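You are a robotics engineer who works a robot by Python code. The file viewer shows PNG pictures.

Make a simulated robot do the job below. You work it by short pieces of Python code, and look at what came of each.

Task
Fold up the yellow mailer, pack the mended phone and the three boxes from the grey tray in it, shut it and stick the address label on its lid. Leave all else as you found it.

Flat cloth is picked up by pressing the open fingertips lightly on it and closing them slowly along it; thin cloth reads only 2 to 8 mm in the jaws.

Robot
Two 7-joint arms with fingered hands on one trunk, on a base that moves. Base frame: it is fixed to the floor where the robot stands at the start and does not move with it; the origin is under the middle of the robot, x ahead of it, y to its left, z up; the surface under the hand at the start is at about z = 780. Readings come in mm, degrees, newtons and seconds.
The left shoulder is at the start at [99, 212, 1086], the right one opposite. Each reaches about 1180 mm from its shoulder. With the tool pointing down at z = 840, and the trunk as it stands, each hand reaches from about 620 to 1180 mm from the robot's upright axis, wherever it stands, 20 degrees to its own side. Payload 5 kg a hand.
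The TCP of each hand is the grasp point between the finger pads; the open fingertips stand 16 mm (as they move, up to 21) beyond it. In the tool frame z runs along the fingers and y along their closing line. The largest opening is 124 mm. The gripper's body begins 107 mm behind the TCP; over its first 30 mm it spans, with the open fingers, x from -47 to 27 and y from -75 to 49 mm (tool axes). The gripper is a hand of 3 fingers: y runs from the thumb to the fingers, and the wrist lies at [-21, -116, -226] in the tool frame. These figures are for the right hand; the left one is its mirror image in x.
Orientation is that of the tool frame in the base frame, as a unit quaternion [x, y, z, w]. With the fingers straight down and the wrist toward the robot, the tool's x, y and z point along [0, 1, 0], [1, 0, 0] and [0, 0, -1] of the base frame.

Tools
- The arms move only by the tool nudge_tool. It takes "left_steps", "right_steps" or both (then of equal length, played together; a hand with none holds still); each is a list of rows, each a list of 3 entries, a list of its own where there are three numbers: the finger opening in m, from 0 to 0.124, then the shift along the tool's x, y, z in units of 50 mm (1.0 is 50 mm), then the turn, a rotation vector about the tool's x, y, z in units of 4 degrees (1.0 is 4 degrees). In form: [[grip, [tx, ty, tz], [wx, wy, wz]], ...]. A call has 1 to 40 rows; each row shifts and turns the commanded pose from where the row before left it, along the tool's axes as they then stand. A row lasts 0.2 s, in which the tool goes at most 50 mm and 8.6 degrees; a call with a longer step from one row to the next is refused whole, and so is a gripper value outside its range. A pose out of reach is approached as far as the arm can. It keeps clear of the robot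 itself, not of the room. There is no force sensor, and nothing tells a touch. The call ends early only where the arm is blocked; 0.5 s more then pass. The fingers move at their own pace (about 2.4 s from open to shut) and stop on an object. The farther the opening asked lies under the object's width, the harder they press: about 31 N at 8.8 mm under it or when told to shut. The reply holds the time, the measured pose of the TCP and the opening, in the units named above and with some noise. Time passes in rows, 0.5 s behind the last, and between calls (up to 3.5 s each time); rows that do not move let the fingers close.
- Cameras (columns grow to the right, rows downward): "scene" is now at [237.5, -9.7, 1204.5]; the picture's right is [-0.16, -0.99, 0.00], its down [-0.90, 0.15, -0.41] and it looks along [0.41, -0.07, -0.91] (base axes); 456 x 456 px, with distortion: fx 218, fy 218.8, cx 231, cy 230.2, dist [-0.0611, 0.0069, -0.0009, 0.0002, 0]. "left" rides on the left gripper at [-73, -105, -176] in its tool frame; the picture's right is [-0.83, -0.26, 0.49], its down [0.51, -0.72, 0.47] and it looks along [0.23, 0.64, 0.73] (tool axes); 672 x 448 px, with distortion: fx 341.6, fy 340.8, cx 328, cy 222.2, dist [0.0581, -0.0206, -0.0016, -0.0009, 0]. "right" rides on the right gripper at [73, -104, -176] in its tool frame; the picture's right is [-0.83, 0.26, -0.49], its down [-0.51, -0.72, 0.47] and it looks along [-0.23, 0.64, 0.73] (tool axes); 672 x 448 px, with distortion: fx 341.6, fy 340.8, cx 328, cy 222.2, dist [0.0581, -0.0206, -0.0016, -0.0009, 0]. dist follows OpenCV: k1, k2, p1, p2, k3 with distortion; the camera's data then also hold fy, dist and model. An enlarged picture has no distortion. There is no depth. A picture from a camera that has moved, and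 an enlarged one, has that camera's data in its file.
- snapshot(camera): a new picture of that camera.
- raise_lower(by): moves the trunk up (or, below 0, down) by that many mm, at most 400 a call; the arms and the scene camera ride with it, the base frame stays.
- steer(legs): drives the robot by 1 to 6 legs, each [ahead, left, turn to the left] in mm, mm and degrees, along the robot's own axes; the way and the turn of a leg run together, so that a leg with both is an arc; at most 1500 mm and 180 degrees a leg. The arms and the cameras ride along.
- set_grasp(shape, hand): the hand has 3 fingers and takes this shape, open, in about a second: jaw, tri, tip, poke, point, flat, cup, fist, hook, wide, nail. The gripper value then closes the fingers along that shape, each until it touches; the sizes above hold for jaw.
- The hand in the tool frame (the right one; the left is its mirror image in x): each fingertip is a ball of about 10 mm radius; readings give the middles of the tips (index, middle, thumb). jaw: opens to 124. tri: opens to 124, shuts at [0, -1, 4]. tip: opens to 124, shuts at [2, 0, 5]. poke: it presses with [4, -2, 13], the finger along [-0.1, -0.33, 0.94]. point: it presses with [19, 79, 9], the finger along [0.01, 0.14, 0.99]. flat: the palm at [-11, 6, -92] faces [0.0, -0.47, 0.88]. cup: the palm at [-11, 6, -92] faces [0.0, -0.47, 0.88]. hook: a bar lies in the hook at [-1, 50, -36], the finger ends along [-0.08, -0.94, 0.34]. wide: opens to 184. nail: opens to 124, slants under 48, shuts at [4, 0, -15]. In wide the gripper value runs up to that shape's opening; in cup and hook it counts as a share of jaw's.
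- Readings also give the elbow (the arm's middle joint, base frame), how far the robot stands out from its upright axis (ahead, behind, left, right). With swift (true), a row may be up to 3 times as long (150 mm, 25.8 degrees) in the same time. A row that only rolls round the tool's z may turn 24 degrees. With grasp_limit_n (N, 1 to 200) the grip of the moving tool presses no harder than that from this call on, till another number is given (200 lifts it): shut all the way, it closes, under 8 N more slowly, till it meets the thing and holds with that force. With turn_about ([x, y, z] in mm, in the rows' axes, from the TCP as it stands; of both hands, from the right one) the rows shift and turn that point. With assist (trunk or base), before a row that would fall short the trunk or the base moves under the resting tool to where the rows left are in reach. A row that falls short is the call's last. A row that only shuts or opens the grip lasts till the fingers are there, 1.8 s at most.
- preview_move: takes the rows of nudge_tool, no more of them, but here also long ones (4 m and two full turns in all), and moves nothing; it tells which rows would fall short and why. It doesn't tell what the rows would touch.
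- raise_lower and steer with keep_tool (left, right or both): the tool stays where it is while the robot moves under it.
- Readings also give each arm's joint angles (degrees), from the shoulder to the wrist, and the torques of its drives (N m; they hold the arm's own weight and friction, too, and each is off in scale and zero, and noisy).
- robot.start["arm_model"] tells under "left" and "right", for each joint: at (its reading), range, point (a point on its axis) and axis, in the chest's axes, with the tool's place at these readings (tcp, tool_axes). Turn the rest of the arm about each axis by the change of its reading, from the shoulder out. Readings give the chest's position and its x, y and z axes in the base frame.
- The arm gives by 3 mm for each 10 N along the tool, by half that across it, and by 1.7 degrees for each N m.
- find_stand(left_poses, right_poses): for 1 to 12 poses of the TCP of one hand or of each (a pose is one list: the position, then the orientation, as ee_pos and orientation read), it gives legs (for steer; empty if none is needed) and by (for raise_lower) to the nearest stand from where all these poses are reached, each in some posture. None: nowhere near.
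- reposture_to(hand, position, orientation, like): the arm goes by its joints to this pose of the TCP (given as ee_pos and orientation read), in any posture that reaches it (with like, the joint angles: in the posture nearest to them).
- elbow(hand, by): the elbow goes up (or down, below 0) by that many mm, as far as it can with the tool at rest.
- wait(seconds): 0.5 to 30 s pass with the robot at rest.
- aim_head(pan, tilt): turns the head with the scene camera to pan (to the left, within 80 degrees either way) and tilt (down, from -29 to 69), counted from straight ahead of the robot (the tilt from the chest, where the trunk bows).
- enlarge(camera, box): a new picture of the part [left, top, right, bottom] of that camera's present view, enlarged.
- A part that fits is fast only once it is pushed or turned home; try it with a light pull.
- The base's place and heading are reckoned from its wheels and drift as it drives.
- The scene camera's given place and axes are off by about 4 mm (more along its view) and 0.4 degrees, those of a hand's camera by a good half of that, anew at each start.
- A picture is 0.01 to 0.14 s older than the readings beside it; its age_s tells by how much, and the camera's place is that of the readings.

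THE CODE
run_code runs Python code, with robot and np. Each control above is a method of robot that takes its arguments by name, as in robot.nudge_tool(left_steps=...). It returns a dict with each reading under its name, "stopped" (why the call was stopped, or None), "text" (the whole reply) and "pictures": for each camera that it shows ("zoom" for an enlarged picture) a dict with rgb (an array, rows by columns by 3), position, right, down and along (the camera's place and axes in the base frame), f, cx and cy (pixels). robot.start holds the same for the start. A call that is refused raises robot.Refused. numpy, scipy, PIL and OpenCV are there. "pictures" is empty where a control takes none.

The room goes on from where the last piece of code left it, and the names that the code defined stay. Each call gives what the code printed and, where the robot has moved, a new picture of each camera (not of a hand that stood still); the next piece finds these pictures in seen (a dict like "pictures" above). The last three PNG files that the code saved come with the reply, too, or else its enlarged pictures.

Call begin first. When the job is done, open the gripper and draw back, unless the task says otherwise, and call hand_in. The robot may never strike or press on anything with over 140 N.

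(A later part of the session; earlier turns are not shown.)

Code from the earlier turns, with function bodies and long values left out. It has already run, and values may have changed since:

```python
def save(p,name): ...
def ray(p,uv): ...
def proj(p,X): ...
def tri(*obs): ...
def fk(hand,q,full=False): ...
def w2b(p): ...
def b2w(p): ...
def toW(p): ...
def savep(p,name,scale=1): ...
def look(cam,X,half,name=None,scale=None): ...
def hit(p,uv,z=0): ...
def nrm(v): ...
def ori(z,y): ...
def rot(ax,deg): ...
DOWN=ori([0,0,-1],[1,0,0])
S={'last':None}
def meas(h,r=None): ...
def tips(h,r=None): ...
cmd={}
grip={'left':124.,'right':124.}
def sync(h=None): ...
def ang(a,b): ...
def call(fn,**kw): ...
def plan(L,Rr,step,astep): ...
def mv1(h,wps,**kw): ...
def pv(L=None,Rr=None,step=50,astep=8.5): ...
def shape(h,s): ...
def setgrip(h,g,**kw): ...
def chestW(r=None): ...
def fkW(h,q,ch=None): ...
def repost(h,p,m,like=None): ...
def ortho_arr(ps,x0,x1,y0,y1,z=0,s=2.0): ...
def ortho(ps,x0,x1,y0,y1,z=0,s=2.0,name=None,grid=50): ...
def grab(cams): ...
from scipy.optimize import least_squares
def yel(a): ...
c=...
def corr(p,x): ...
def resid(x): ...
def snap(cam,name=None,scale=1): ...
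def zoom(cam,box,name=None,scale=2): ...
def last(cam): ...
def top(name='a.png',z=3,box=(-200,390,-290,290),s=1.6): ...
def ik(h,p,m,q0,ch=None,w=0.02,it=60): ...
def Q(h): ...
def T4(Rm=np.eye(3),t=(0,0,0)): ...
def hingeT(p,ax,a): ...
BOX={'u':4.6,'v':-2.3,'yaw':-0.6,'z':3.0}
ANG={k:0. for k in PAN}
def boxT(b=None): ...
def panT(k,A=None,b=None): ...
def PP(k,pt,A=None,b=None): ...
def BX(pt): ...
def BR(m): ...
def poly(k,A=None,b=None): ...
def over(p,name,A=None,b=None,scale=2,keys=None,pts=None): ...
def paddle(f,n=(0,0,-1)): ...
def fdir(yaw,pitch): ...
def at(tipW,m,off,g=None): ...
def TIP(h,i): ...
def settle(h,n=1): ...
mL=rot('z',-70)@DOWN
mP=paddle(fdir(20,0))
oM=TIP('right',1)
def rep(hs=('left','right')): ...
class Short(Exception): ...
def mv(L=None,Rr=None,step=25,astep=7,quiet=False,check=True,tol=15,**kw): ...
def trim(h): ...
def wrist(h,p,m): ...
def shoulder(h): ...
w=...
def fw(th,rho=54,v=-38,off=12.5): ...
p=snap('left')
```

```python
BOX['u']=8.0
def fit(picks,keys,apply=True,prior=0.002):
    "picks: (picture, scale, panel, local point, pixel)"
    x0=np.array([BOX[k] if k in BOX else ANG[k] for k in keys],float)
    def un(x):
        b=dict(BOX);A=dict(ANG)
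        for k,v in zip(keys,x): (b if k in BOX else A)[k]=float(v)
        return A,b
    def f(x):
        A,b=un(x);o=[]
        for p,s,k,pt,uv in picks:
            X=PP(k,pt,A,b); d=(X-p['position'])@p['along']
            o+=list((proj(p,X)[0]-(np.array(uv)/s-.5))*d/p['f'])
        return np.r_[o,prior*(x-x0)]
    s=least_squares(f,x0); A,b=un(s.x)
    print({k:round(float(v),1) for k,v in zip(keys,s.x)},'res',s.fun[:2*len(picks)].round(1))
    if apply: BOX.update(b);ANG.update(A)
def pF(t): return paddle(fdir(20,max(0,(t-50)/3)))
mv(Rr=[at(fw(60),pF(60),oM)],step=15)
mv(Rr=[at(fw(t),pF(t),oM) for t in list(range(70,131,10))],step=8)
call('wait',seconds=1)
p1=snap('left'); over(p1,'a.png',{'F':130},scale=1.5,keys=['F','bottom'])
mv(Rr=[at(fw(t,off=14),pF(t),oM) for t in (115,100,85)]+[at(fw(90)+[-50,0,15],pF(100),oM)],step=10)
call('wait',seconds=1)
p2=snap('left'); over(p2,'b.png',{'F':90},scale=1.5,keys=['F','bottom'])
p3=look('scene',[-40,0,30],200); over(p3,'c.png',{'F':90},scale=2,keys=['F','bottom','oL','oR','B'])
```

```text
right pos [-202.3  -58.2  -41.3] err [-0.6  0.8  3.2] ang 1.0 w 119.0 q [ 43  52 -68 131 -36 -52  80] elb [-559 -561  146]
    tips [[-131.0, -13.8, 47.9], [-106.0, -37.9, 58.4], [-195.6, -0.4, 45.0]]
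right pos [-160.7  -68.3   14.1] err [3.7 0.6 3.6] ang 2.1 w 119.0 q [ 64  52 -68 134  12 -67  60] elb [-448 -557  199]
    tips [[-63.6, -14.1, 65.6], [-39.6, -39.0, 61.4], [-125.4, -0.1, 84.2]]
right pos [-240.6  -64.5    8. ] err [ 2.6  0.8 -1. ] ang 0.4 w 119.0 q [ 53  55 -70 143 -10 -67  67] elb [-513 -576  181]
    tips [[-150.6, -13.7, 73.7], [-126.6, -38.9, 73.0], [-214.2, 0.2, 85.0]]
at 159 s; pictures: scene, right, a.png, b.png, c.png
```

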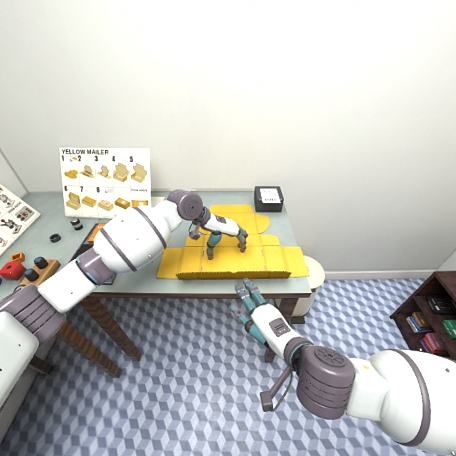

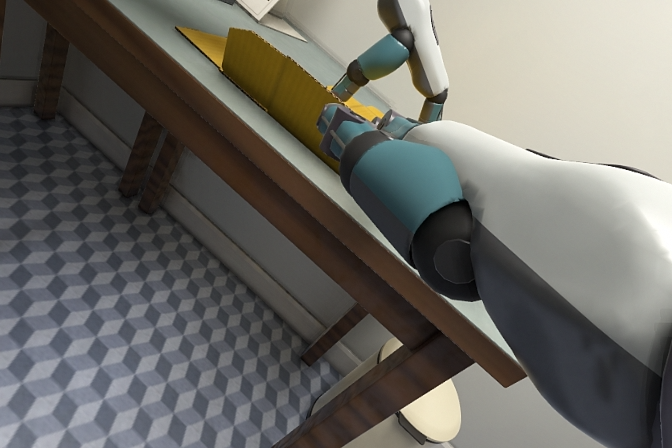

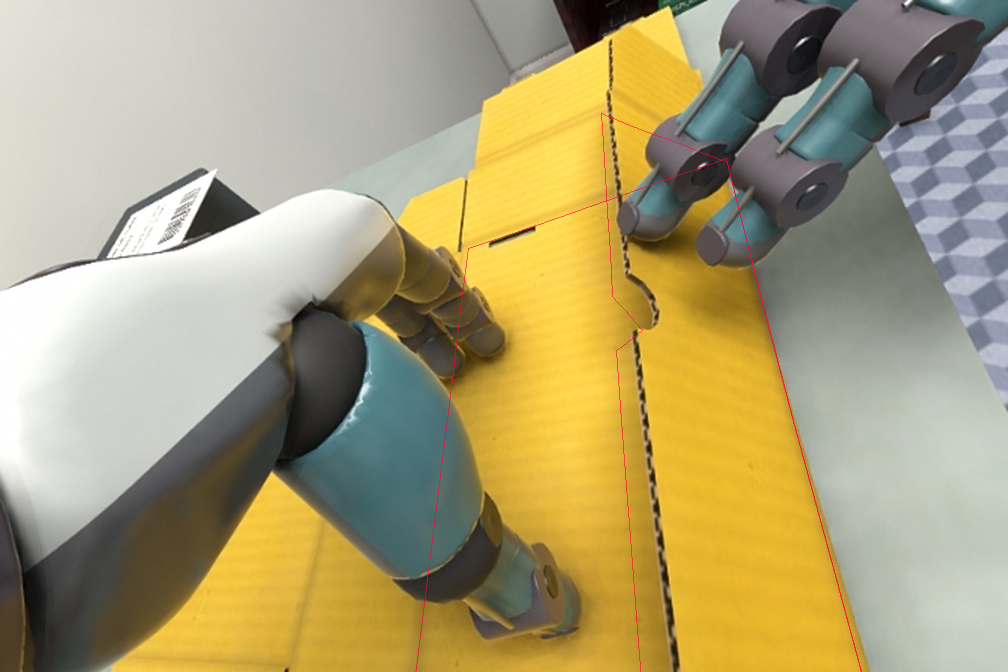

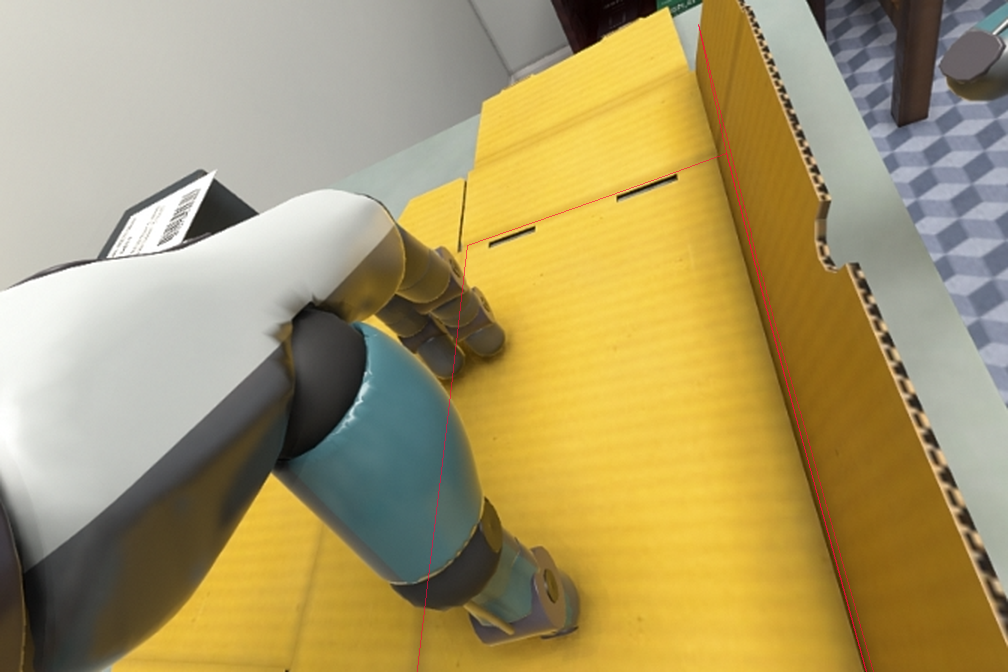

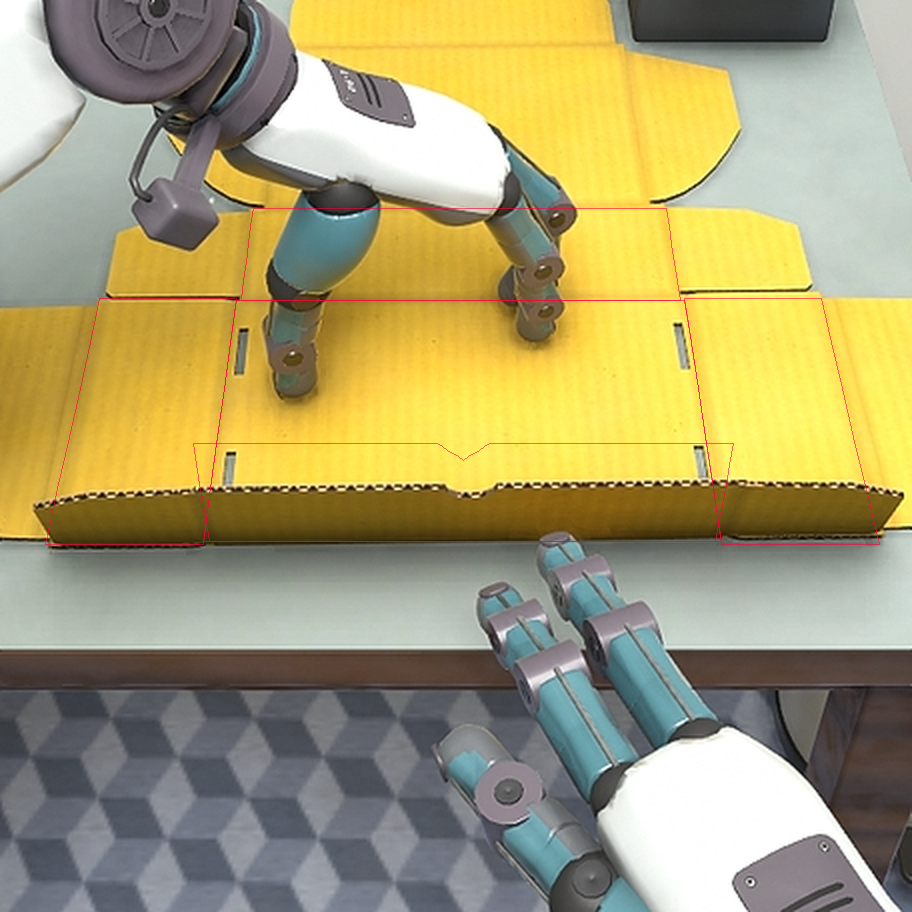

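```python
SL=lambda i,j:(39.3*i,109.3*j)
fit([(p3,2,'bottom',SL(1,1),(241,351)),(p3,2,'bottom',SL(1,-1),(682,346)),(p3,2,'F',(-143,11,-1.5),(441,488)),(p3,2,'F',(-143,-11,-1.5),(493,487)),(p3,2,'eFL',(-124,182,-1.5),(35,506)),(p3,2,'eFR',(-124,-182,-1.5),(902,494)),
 (p2,1.5,'F',(-143,11,-1.5),(853,266)),(p2,1.5,'F',(-143,-11,-1.5),(825,199)),(p2,1.5,'bottom',SL(1,-1),(512,237)),(p2,1.5,'bottom',SL(-1,-1),(647,188))],['u','v','yaw','z','F'])
fit([(p1,1.5,'F',(-143,11,-1.5),(635,332)),(p1,1.5,'F',(-143,-11,-1.5),(626,273))],['F'],apply=False)
call('wait',seconds=10)
p4=look('left',PP('F',(-143,0,0)),40,'a.png')
p5=snap('left'); over(p5,'b.png',scale=1.5)
```

```text
{'u': 10.2, 'v': -3.0, 'yaw': 0.2, 'z': 3.7, 'F': 73.1} res [ 0.2 -0.3 -0.7  0.   0.4 -0.7  1.1 -0.5 -1.   0.4 -0.4  1.5 -0.5 -1.1  0.2  0.1  0.1  0.1 -0.2  0.5]
{'F': 120.9} res [-0.1 -0.   0.9  1.2]
at 169 s; pictures: scene, left, a.png, b.png
```

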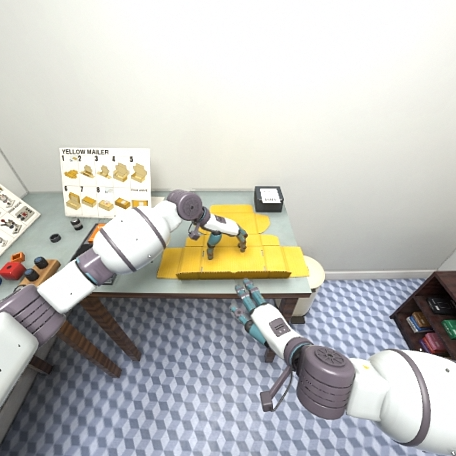

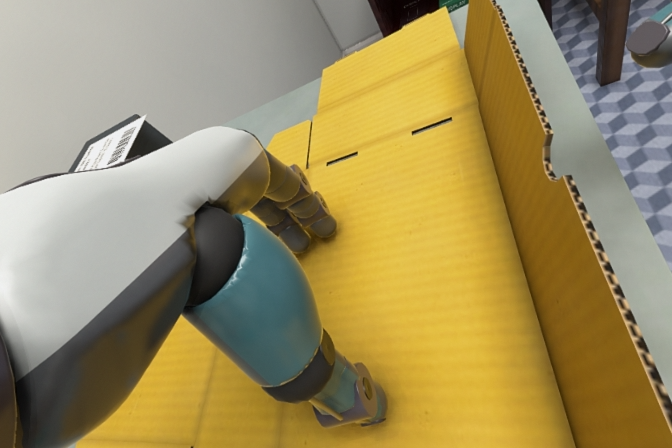

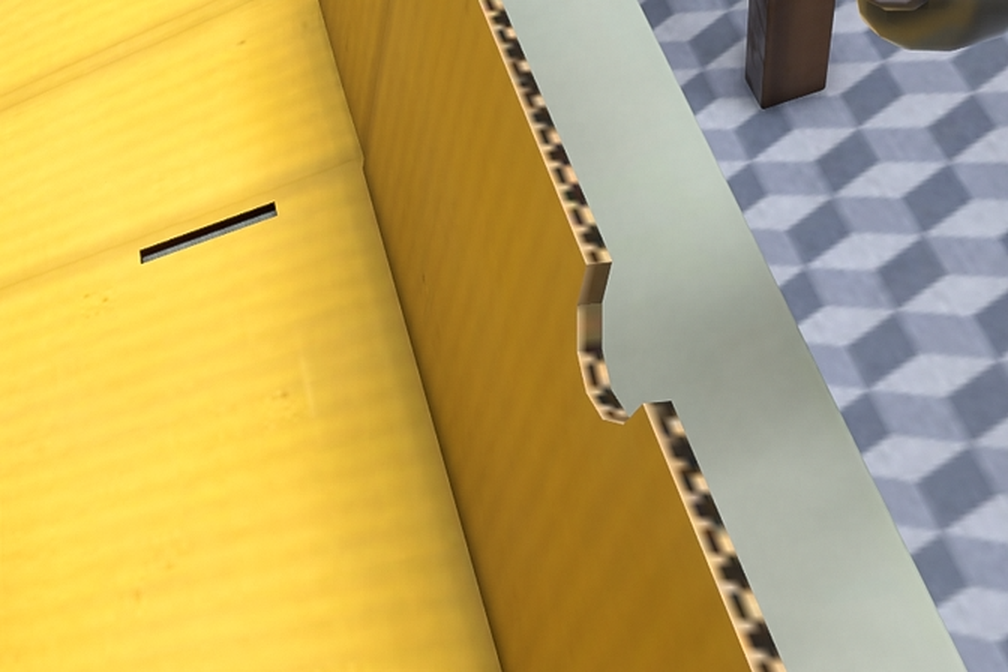

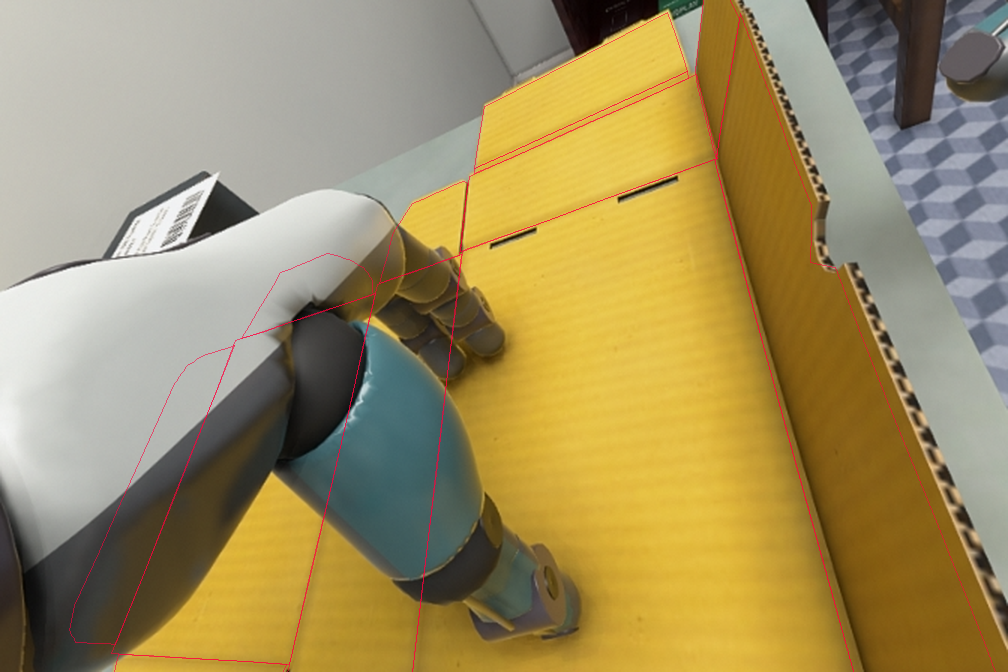

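```python
def thF(tip,off=9):
    q=(np.linalg.inv(boxT())@np.r_[tip,1])[:3]; du=q[0]+74.3; dz=q[2]; r=np.hypot(du,dz)
    return np.degrees(np.arctan2(dz,-du)+np.arcsin(off/r)),r
mv(Rr=[at(fw(72,50),pF(72),oM)],step=15,quiet=True)
mv(Rr=[at(fw(t,48),pF(t),oM) for t in list(range(80,151,10))],step=8)
print([thF(t) for t in tips('right')[:2]])
p1=snap('left'); over(p1,'a.png',{'F':148},scale=1.5,keys=['F','bottom'])
```

```text
right pos [-155.3  -70.4   12.3] err [-0.   1.4  1.8] ang 1.3 w 119.0 q [ 69  50 -68 132  23 -72  56] elb [-424 -549  206]
    tips [[-52.8, -14.1, 48.8], [-29.8, -38.5, 44.1], [-111.9, 1.2, 74.1]]
[(np.float64(115.14381311047838), np.float64(46.46975012875343)), (np.float64(140.03539281400916), np.float64(52.89052360104554))]
at 173 s; pictures: scene, right, a.png
```

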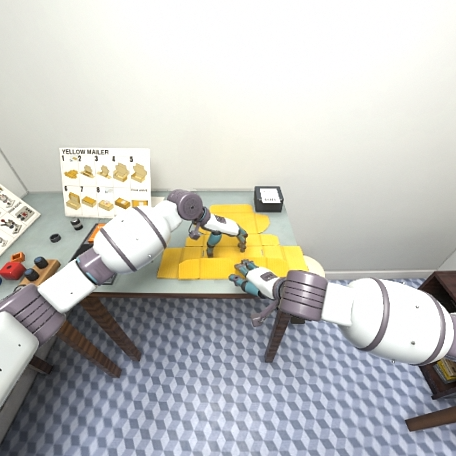

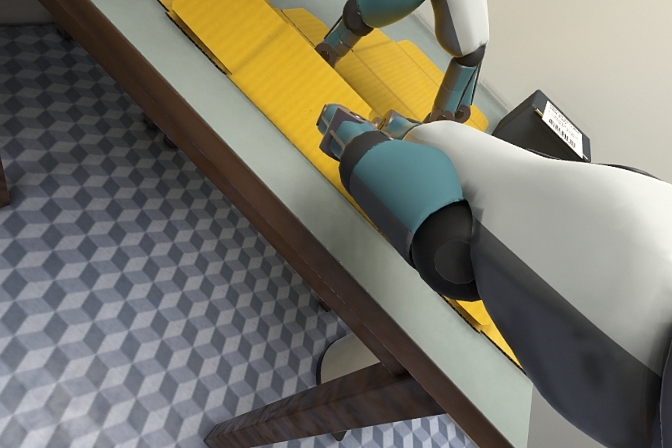

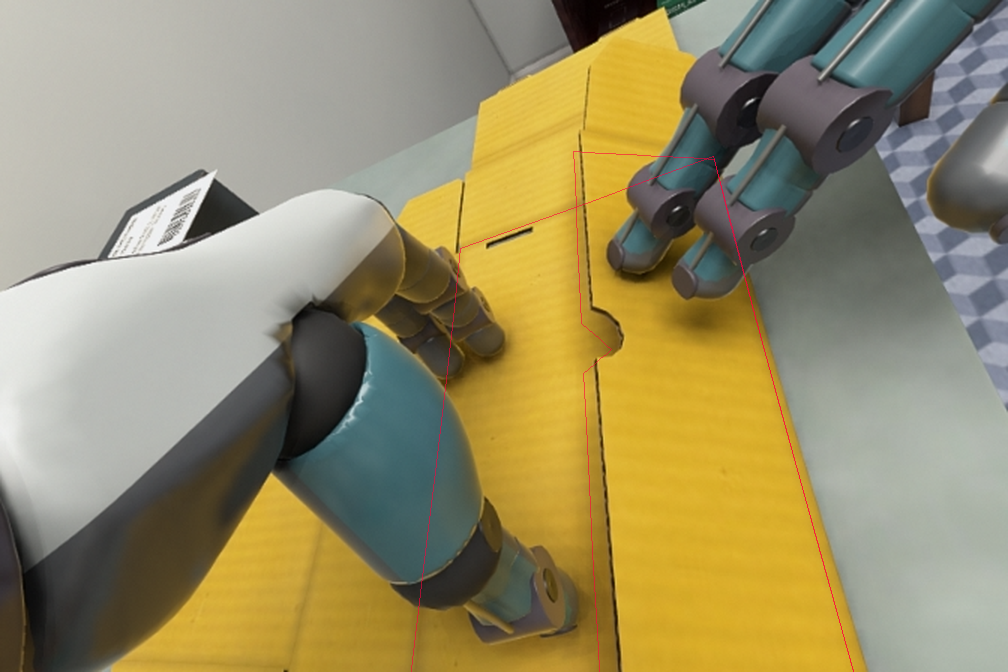

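```python
mv(Rr=[at(fw(158,48),pF(155),oM)],step=4)
print([thF(t) for t in tips('right')[:2]])
mv(Rr=[at(fw(t,50,off=14),pF(t),oM) for t in (140,125,110,95)]+[at(fw(90)+[-40,0,25],pF(110),oM)],step=10)
call('wait',seconds=1)
p2=snap('left'); over(p2,'b.png',{'F':90},scale=1.5,keys=['F','bottom'])
p3=look('scene',[-40,0,30],200); over(p3,'c.png',{'F':90},scale=2,keys=['F','bottom','oL','oR','B'])
```

```text
right pos [-151.9  -69.7   11.7] err [-0.4  2.2  2.7] ang 2.5 w 119.0 q [ 69  50 -68 131  24 -72  56] elb [-421 -546  207]
    tips [[-49.1, -13.4, 47.4], [-25.9, -38.7, 42.6], [-108.0, 1.9, 73.1]]
[(np.float64(120.09311494871469), np.float64(46.16828368860837)), (np.float64(143.9341653447195), np.float64(54.37033392982661))]
right pos [-232.5  -68.1   26.1] err [1.2 0.4 0.5] ang 0.4 w 119.0 q [ 57  55 -69 143  -1 -70  65] elb [-495 -576  192]
    tips [[-139.0, -16.0, 85.8], [-115.3, -41.2, 83.6], [-201.9, -2.0, 100.4]]
at 178 s; pictures: scene, right, b.png, c.png
```

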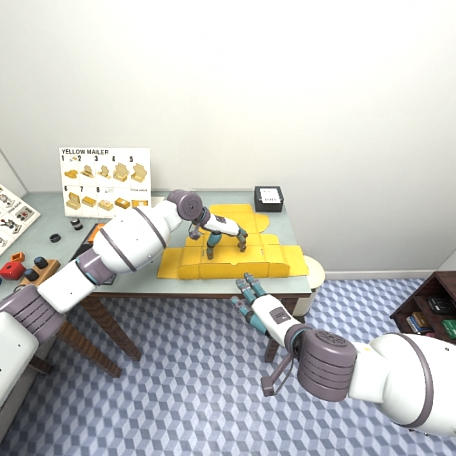

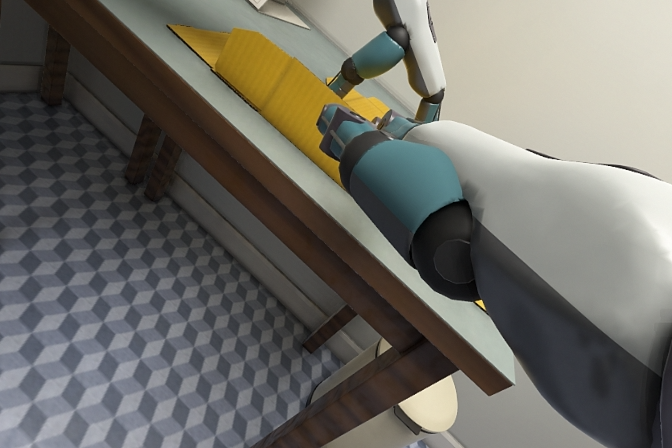

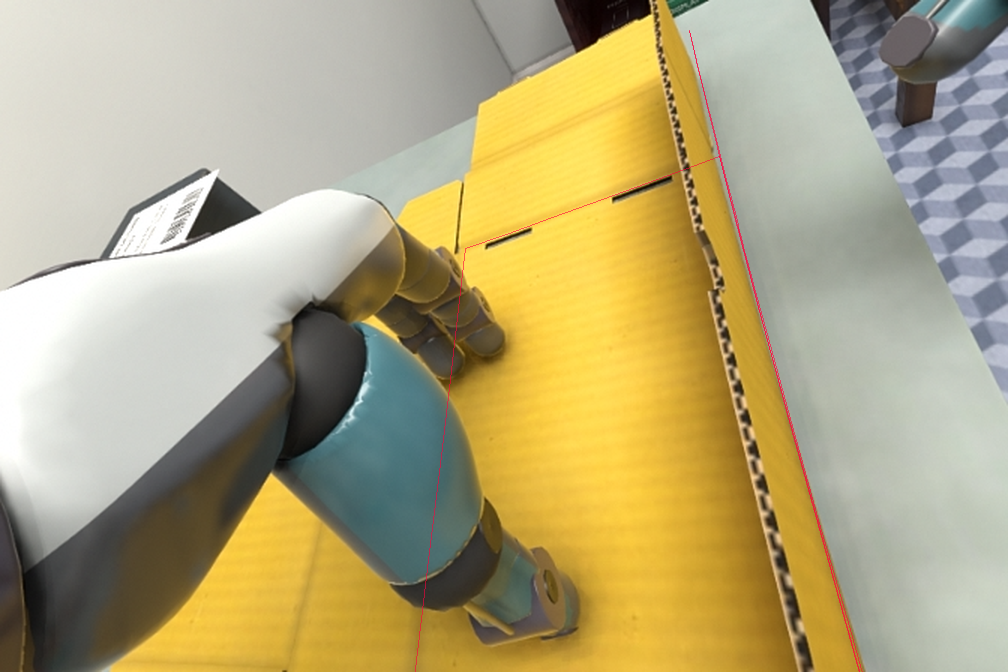

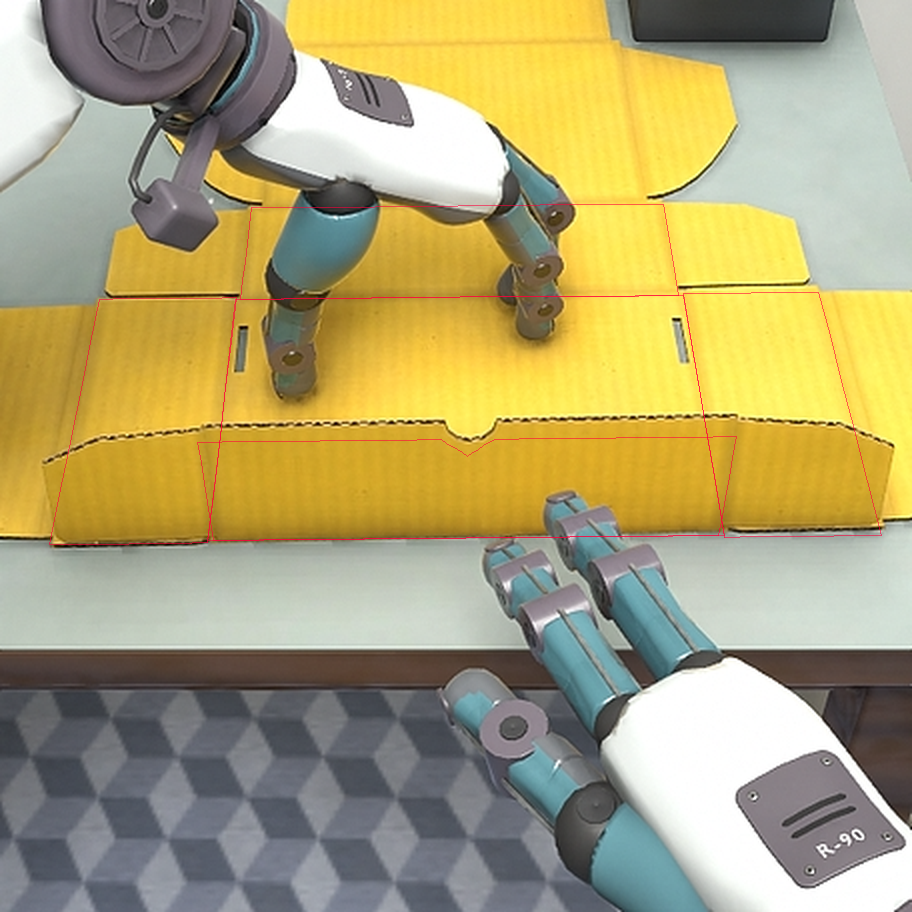

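```python
fit([(p3,2,'bottom',SL(1,1),(241,348)),(p3,2,'bottom',SL(1,-1),(681,340)),(p3,2,'F',(-143,11,-1),(444,421)),(p3,2,'F',(-143,-11,-1),(496,420)),(p3,2,'eFL',(-124,182,-1),(44,462)),(p3,2,'eFR',(-124,-182,-1),(893,446)),
 (p2,1.5,'F',(-143,11,-1),(715,290)),(p2,1.5,'F',(-143,-11,-1),(698,230)),(p2,1.5,'bottom',SL(1,-1),(509,238)),(p2,1.5,'bottom',SL(-1,-1),(642,190))],['u','v','yaw','z','F'])
fit([(p1,1.5,'F',(-143,11,-1),(596,360)),(p1,1.5,'F',(-143,-11,-1),(591,307))],['F'],apply=False)
```

```text
{'u': 12.0, 'v': -3.5, 'yaw': 0.7, 'z': 4.5, 'F': 97.6} res [ 0.4  0.1 -0.3  0.4 -0.   0.   0.   0.  -0.4 -0.3 -0.3 -0.1 -0.7 -0.9  0.4 -0.4  0.2  0.6  0.1  0.3]
{'F': 138.0} res [-2.5 -2.  -2.1 -1.5]
at 178 s; pictures: none, as the robot has not moved
```

```python
w=[at([-150,-150,100],pF(110),oM),at([-100,-380,120],paddle(fdir(40,25)),oM)]
mv(Rr=w)
mv(L=[([38,20,110],mL,100)]); trim('left')
c=PP('F',(-74.3-30,0,-1),{'F':94}); print(c)
mg=BR(DOWN)
mv(L=[([c[0],c[1],130],mg,44)])
mv(L=[([c[0],c[1],37],mg,44)],step=12)
p=look('scene',[-40,0,30],160,'a.png')
```

```text
Traceback (most recent call last):
  File "code28", line 3, in <module>
    mv(Rr=w)
    ~~^^^^^^
  File "code21", line 15, in mv
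    if 'every row is in reach' not in t: raise Short(t[:700])
                                         ^^^^^^^^^^^^^^^^^^^^
Short: right hand would fall short: row 1, 2, 3, 4, 5 (row 1: joint 4 at its end (1 is at the shoulder); short by 11.0 mm and 0.0 degrees; another posture of the arm reaches the last pose; with assist the robot looks for a place from which the rows are in reach)
right fingertips at the last pose, as now bent (base frame): [[113.0, -489.0, 904.0], [135.0, -515.0, 901.0], [52.0, -471.0, 923.0]]
at 178 s; pictures: scene
```

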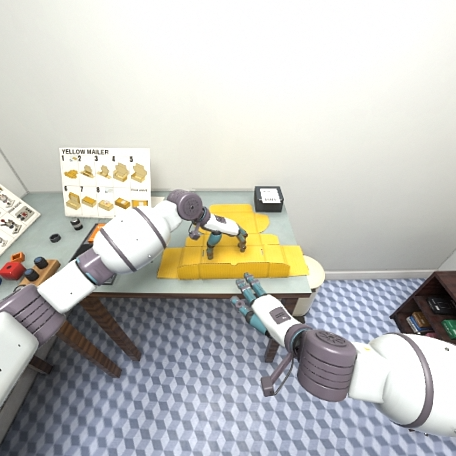

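```python
w=[at([-110,-70,75],paddle(fdir(38,15)),oM),at([-100,-440,90],paddle(fdir(55,15)),oM)]
mv(Rr=w)
mv(L=[([38,20,110],mL,100)]); trim('left')
c=PP('F',(-74.3-30,0,-1),{'F':94}); print(c)
mg=BR(DOWN)
mv(L=[([c[0],c[1],130],mg,44)])
mv(L=[([c[0],c[1],37],mg,44)],step=12)
p=look('scene',[-40,0,30],160,'a.png')
```

```text
right pos [-174. -525.   24.] err [3.4 0.1 1.4] ang 0.4 w 119.0 q [  9  58  19  95 114 -66 -73] elb [-699 -617  210]
    tips [[-129.9, -433.6, 92.6], [-95.9, -440.6, 91.6], [-190.1, -458.7, 102.5]]
left pos [ 44.5  20.6 105.5] err [ 6.5  0.6 -4.5] ang 0.4 w 98.4 q [ 83  30 -53  92  74 -72 -22] elb [-281  438  223]
    tips [[56.0, -38.5, 100.2], [79.9, -30.4, 100.8], [23.8, 77.2, 102.4]]
left pos [ 36.7  19.4 110.8] err [-1.3 -0.6  0.8] ang 0.3 w 98.4 q [ 83  31 -53  94  73 -72 -21] elb [-286  441  224]
    tips [[48.4, -39.6, 105.7], [72.3, -31.6, 106.5], [16.0, 76.0, 107.5]]
[-61.2   -4.49  34.46]
left pos [-63.5  -5.2 129.9] err [-2.3 -0.7 -0.1] ang 0.2 w 42.9 q [  76   25  -56  121   23 -105   64] elb [-303  399  166]
    tips [[-33.3, -13.2, 125.8], [-32.1, 11.0, 124.7], [-94.6, -6.6, 127.0]]
left pos [-62.2  -5.4  36.3] err [-1.  -0.9 -0.7] ang 0.2 w 43.6 q [ 70  27 -60 117  18 -96  65] elb [-337  409  137]
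    tips [[-30.4, -13.0, 31.5], [-30.8, 10.8, 31.1], [-95.9, -6.2, 33.6]]
at 193 s; pictures: scene, right, left, a.png
```

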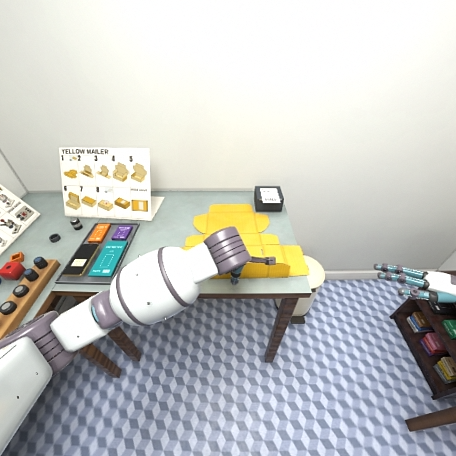

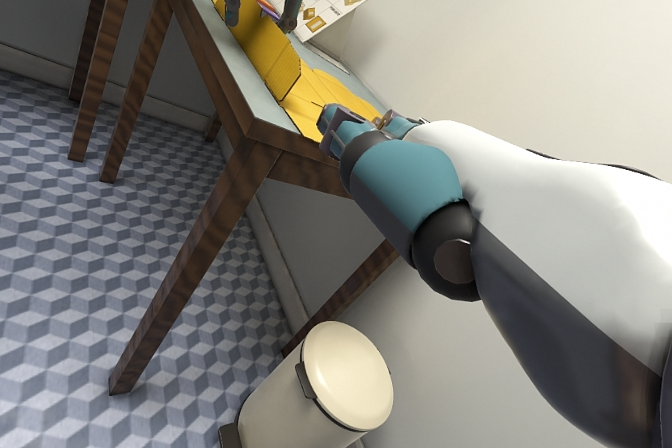

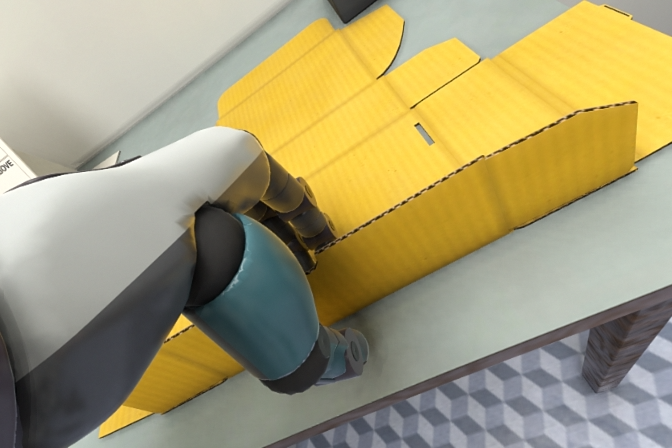

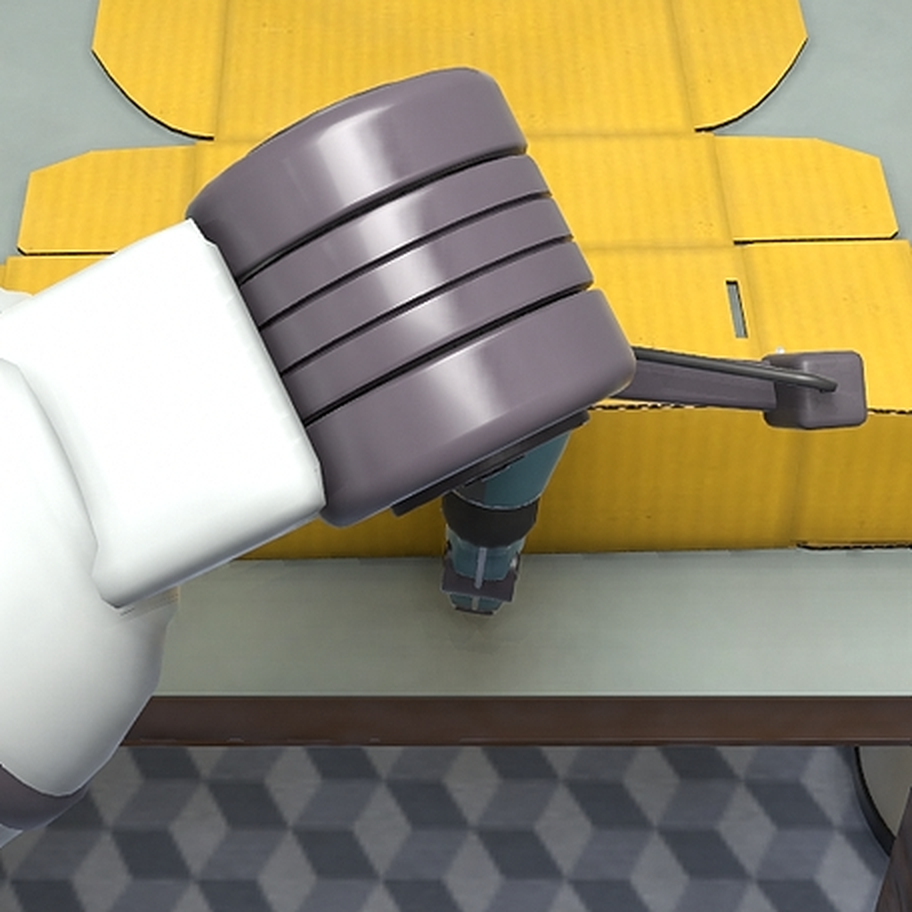

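```python
r=call('elbow',hand='left',by=170); rep(['left'])
mv(L=[(None,None,0)],grasp_limit_n=18); call('wait',seconds=1); rep(['left'])
g0=cmd['left']; B0=dict(BOX)
def carry(h,g0,B0,u,v,yaw,dz=0):
    "pose of the holding hand when the box frame is at u,v,yaw"
    M=boxT({'u':u,'v':v,'yaw':yaw,'z':B0['z']+dz})@np.linalg.inv(boxT(B0))
    return (M[:3,:3]@g0[0]+M[:3,3],M[:3,:3]@g0[1])
mv(L=[carry('left',g0,B0,-73,-20,0,2)],step=8)
BOX.update(u=-73,v=-20,yaw=0)
p=look('scene',[60,-40,0],300); over(p,'a.png')
```

```text
left pos [-62.9  -5.2  36.7] err [-1.7 -0.7 -0.3] ang 0.2 w 43.6 q [ 97  33 -91 117  32 -85  88] elb [-252  450  302]
    tips [[-31.1, -12.8, 32.0], [-31.5, 11.0, 31.5], [-96.6, -6.1, 33.9]]
left pos [-63.1  -5.   36.9] err [-1.9 -0.5 -0.1] ang 0.2 w 1.1 q [ 97  33 -91 117  32 -85  88] elb [-252  452  298]
    tips [[-54.7, -13.7, 32.4], [-53.4, 12.5, 33.2], [-73.4, -5.5, 33.5]]
left pos [-63.  -5.  37.] err [-1.8 -0.6  0. ] ang 0.2 w 0.4 q [ 97  33 -91 117  32 -85  88] elb [-252  452  298]
    tips [[-55.5, -13.3, 32.0], [-55.0, 10.8, 33.1], [-73.4, -5.6, 33.6]]
left pos [-146.6  -20.9   39. ] err [-0.4 -0.9 -0. ] ang 0.3 w 0.3 q [ 95  32 -93 126  28 -93  95] elb [-254  445  284]
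    tips [[-138.7, -29.9, 33.9], [-138.3, -5.2, 35.2], [-156.6, -21.9, 36.3]]
at 201 s; pictures: scene, left, a.png
```

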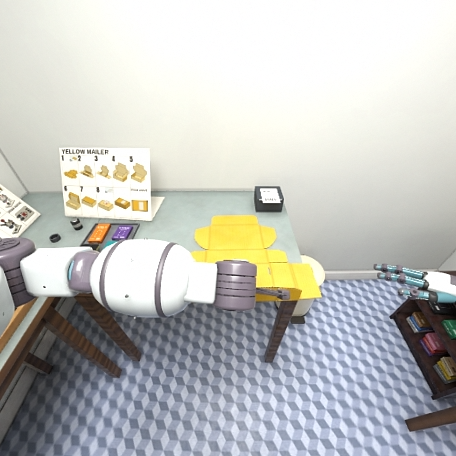

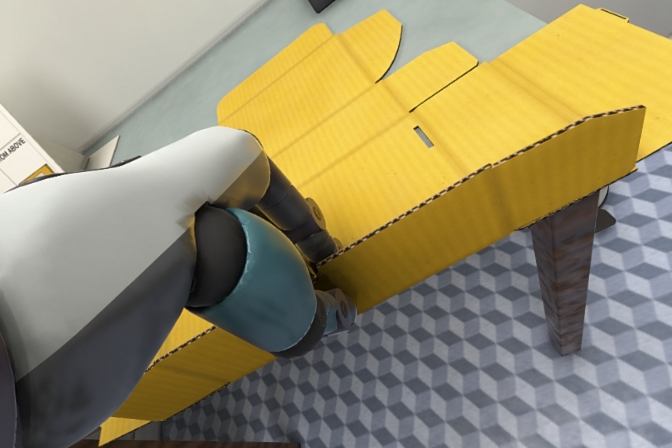

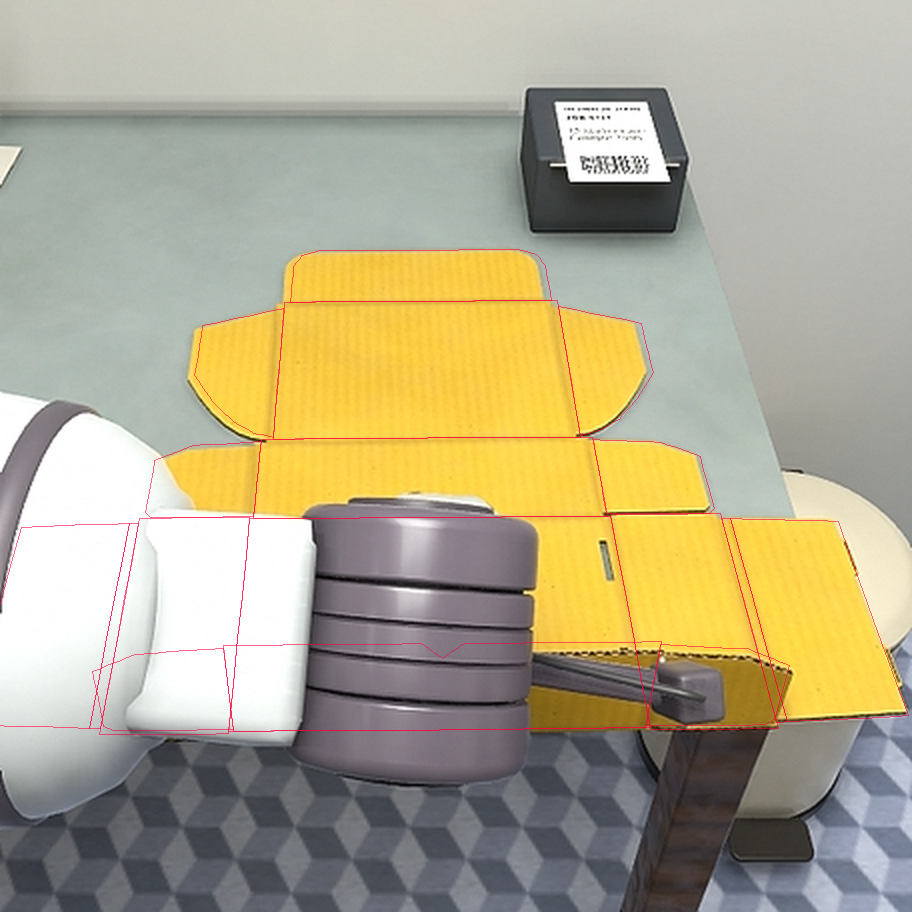

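```python
def cen(pu,pv_,yaw):
    d=rot('z',yaw)@np.array([74.3,0,0]); return (pu+d[0],pv_+d[1],yaw)
path=[cen(-147,-20,-20),cen(-145,-15,-42),cen(-80,-25,-68),cen(-10,-48,-90)]
mv(L=[carry('left',g0,B0,*x,2) for x in path[:2]],step=8,astep=2.5)
BOX.update(u=path[1][0],v=path[1][1],yaw=path[1][2])
p=look('scene',[60,-100,0],330); over(p,'a.png')
mv(L=[carry('left',g0,B0,*x,2) for x in path[2:]],step=8,astep=2.5)
BOX.update(u=path[3][0],v=path[3][1],yaw=path[3][2])
p=look('scene',[0,-150,0],330); over(p,'b.png')
```

```text
left pos [-144.   -17.    38.9] err [ 0.2 -1.3 -0.1] ang 0.3 w 0.6 q [103  41 -99 125  39 -57  56] elb [-277  509  343]
    tips [[-144.1, -30.0, 35.5], [-127.9, -11.3, 34.9], [-152.0, -11.1, 36.3]]
left pos [-10.4 -49.2  40.1] err [-0.4 -0.1  1.1] ang 0.4 w 1.1 q [109  30 -99  90 105 -45 -40] elb [-224  430  374]
    tips [[-20.2, -57.9, 36.7], [4.6, -57.3, 36.0], [-10.2, -39.1, 37.4]]
at 209 s; pictures: scene, left, a.png, b.png
```

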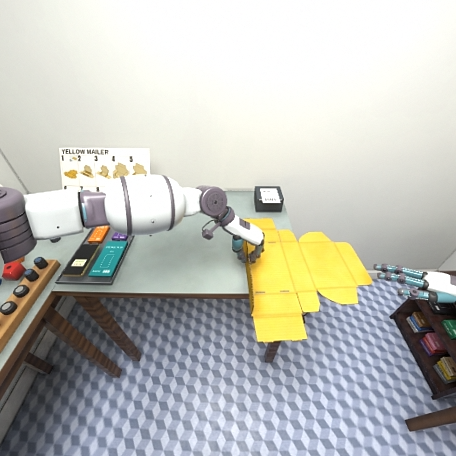

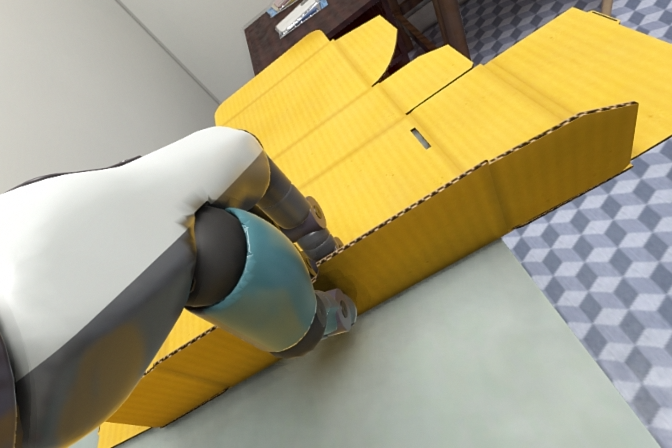

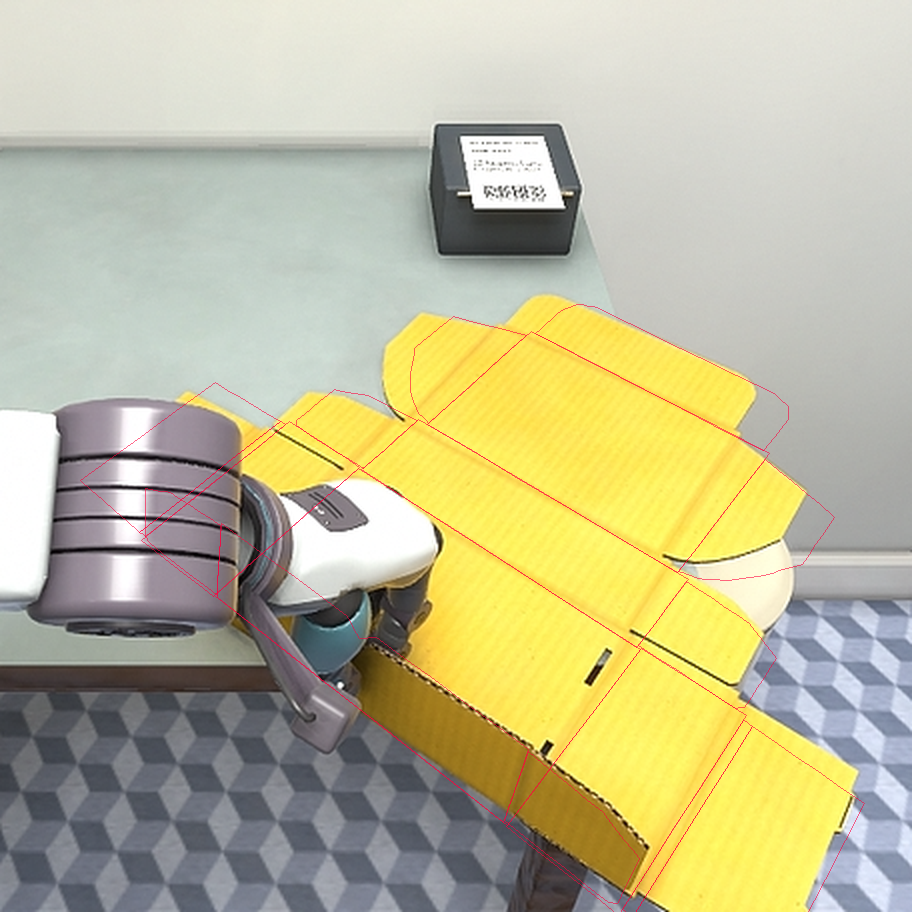

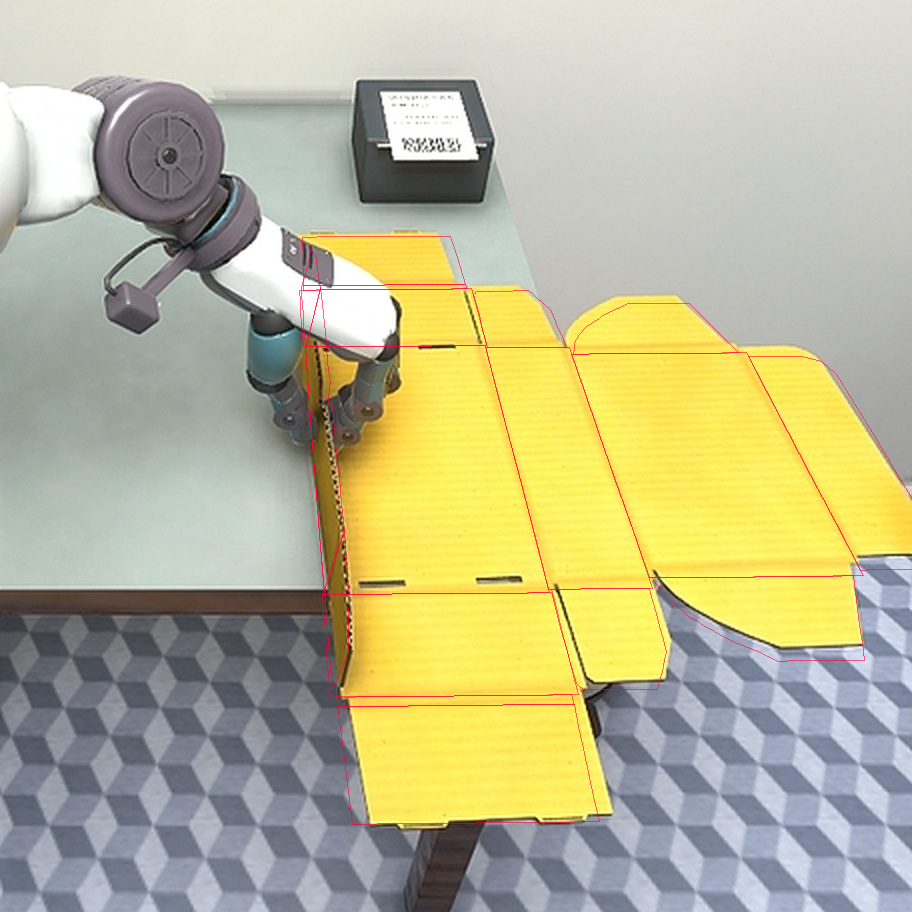

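```python
mv(L=[carry('left',g0,B0,*path[3],0)],quiet=True)
mv(L=[(None,None,60)],grasp_limit_n=200,quiet=True)
mv(L=[(None,None,110)]); call('wait',seconds=0.5)
p=look('scene',[0,-200,0],280); over(p,'a.png')
p3=p
```

```text
left pos [-11.6 -49.3  36.5] err [-1.6 -0.2 -0.5] ang 0.4 w 107.3 q [108  30 -99  90 105 -45 -40] elb [-222  428  372]
    tips [[-20.7, -113.3, 31.3], [4.6, -113.6, 31.6], [-11.8, 16.5, 33.0]]
at 214 s; pictures: scene, left, a.png
```

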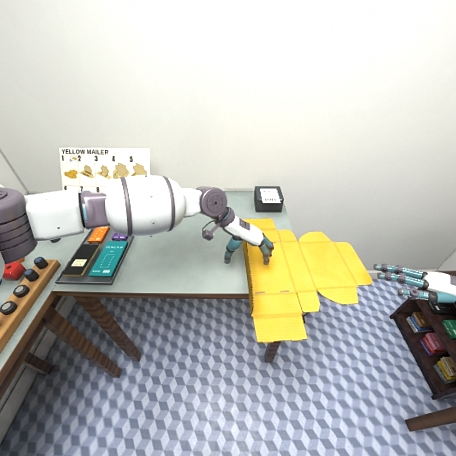

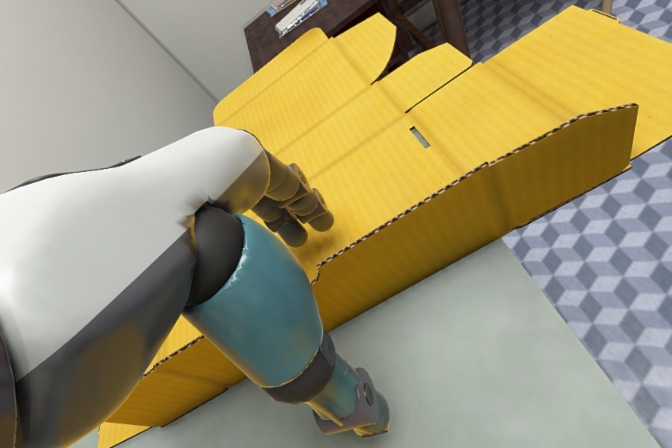

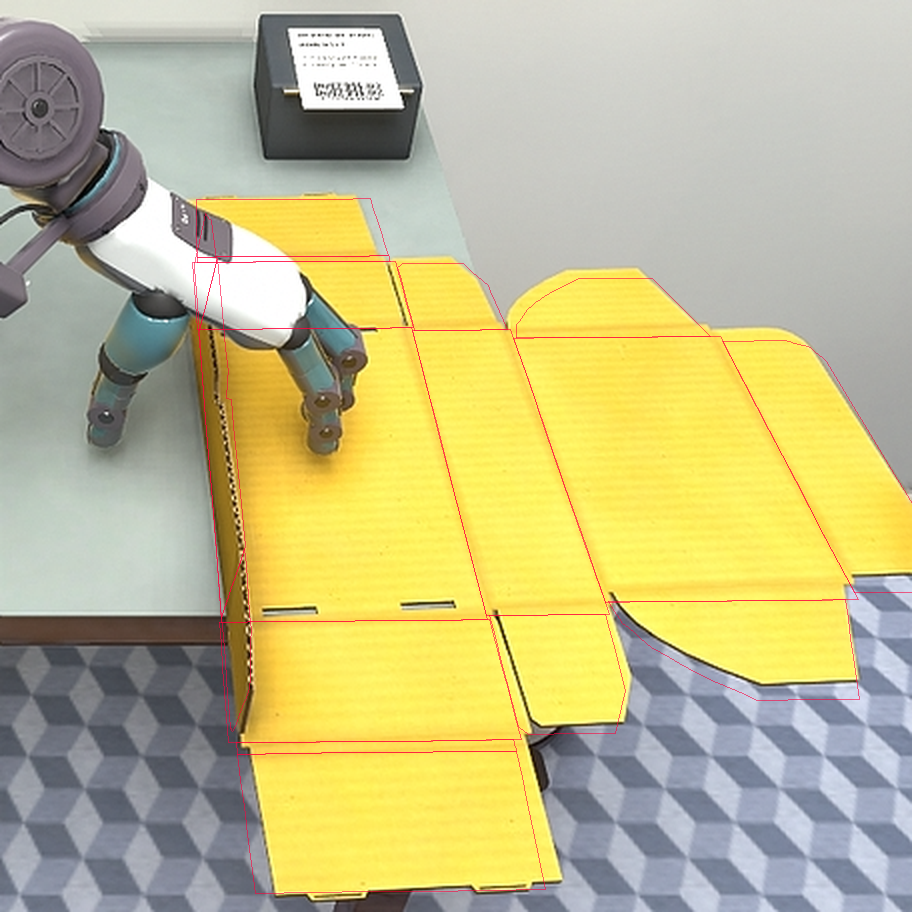

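```python
fit([(p3,2,'bottom',SL(-1,-1),(290,610)),(p3,2,'bottom',SL(1,-1),(428,604)),(p3,2,'iL',(68.5,258.5),(357,196)),(p3,2,'B',(143.3,-104.5),(610,593)),(p3,2,'B',(143.3,104.5),(509,331))],['u','v','yaw'])
mh=BR(DOWN)@rot('x',-2)
print(mh[:,1])
oF=np.array([3,64.5,5])
tp=BX([-28,0,0])
mv(L=[at([tp[0],tp[1],30],mh,oF)],step=10,quiet=True)
mv(L=[at([tp[0],tp[1],7],mh,oF)],step=6)
def bw(th,rho=52,y=0,off=12.0): return PP('B',(74.3+rho,y,-off),{'B':th})
def pB(t): return paddle(fdir(80,np.interp(t,[0,30,60,90,140],[-13,-8,0,10,28])))
w=[at([-230,-480,90],paddle(fdir(60,10)),oM),at([-230,-400,-60],paddle(fdir(75,-10)),oM),at([-8,-300,-60],pB(0),oM),at([-8,-275,-22],pB(0),oM)]
mv(Rr=w); trim('right')
p=look('scene',[0,-200,0],280); over(p,'a.png')
```

```text
{'u': -7.9, 'v': -122.8, 'yaw': -88.1} res [ 0.3  0.6  0.7  0.9  1.5 -0.3 -1.  -1.  -1.6  0. ]
[ 0.03 -1.    0.03]
left pos [-16.  -31.8  15.9] err [-2.  -1.5  6.2] ang 0.2 w 107.0 q [ 107   33 -100   91  106  -41  -42] elb [-232  449  362]
    tips [[-23.5, -96.2, 12.8], [1.6, -94.7, 14.9], [-17.9, 33.8, 10.2]]
right pos [ -32.3 -340.7 -134.8] err [ 2.  -0.1  0.2] ang 0.3 w 119.0 q [  54   30   -6   44  114  -96 -108] elb [-438 -440   93]
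    tips [[-38.6, -282.8, -27.0], [-5.0, -275.9, -21.5], [-82.2, -329.2, -44.2]]
right pos [ -35.2 -340.1 -135.4] err [-0.8  0.4 -0.4] ang 0.4 w 119.0 q [  53   30   -6   44  114  -96 -108] elb [-442 -441   87]
    tips [[-41.3, -282.2, -27.6], [-7.7, -275.3, -22.1], [-84.9, -328.7, -44.7]]
at 224 s; pictures: scene, right, left, a.png
```

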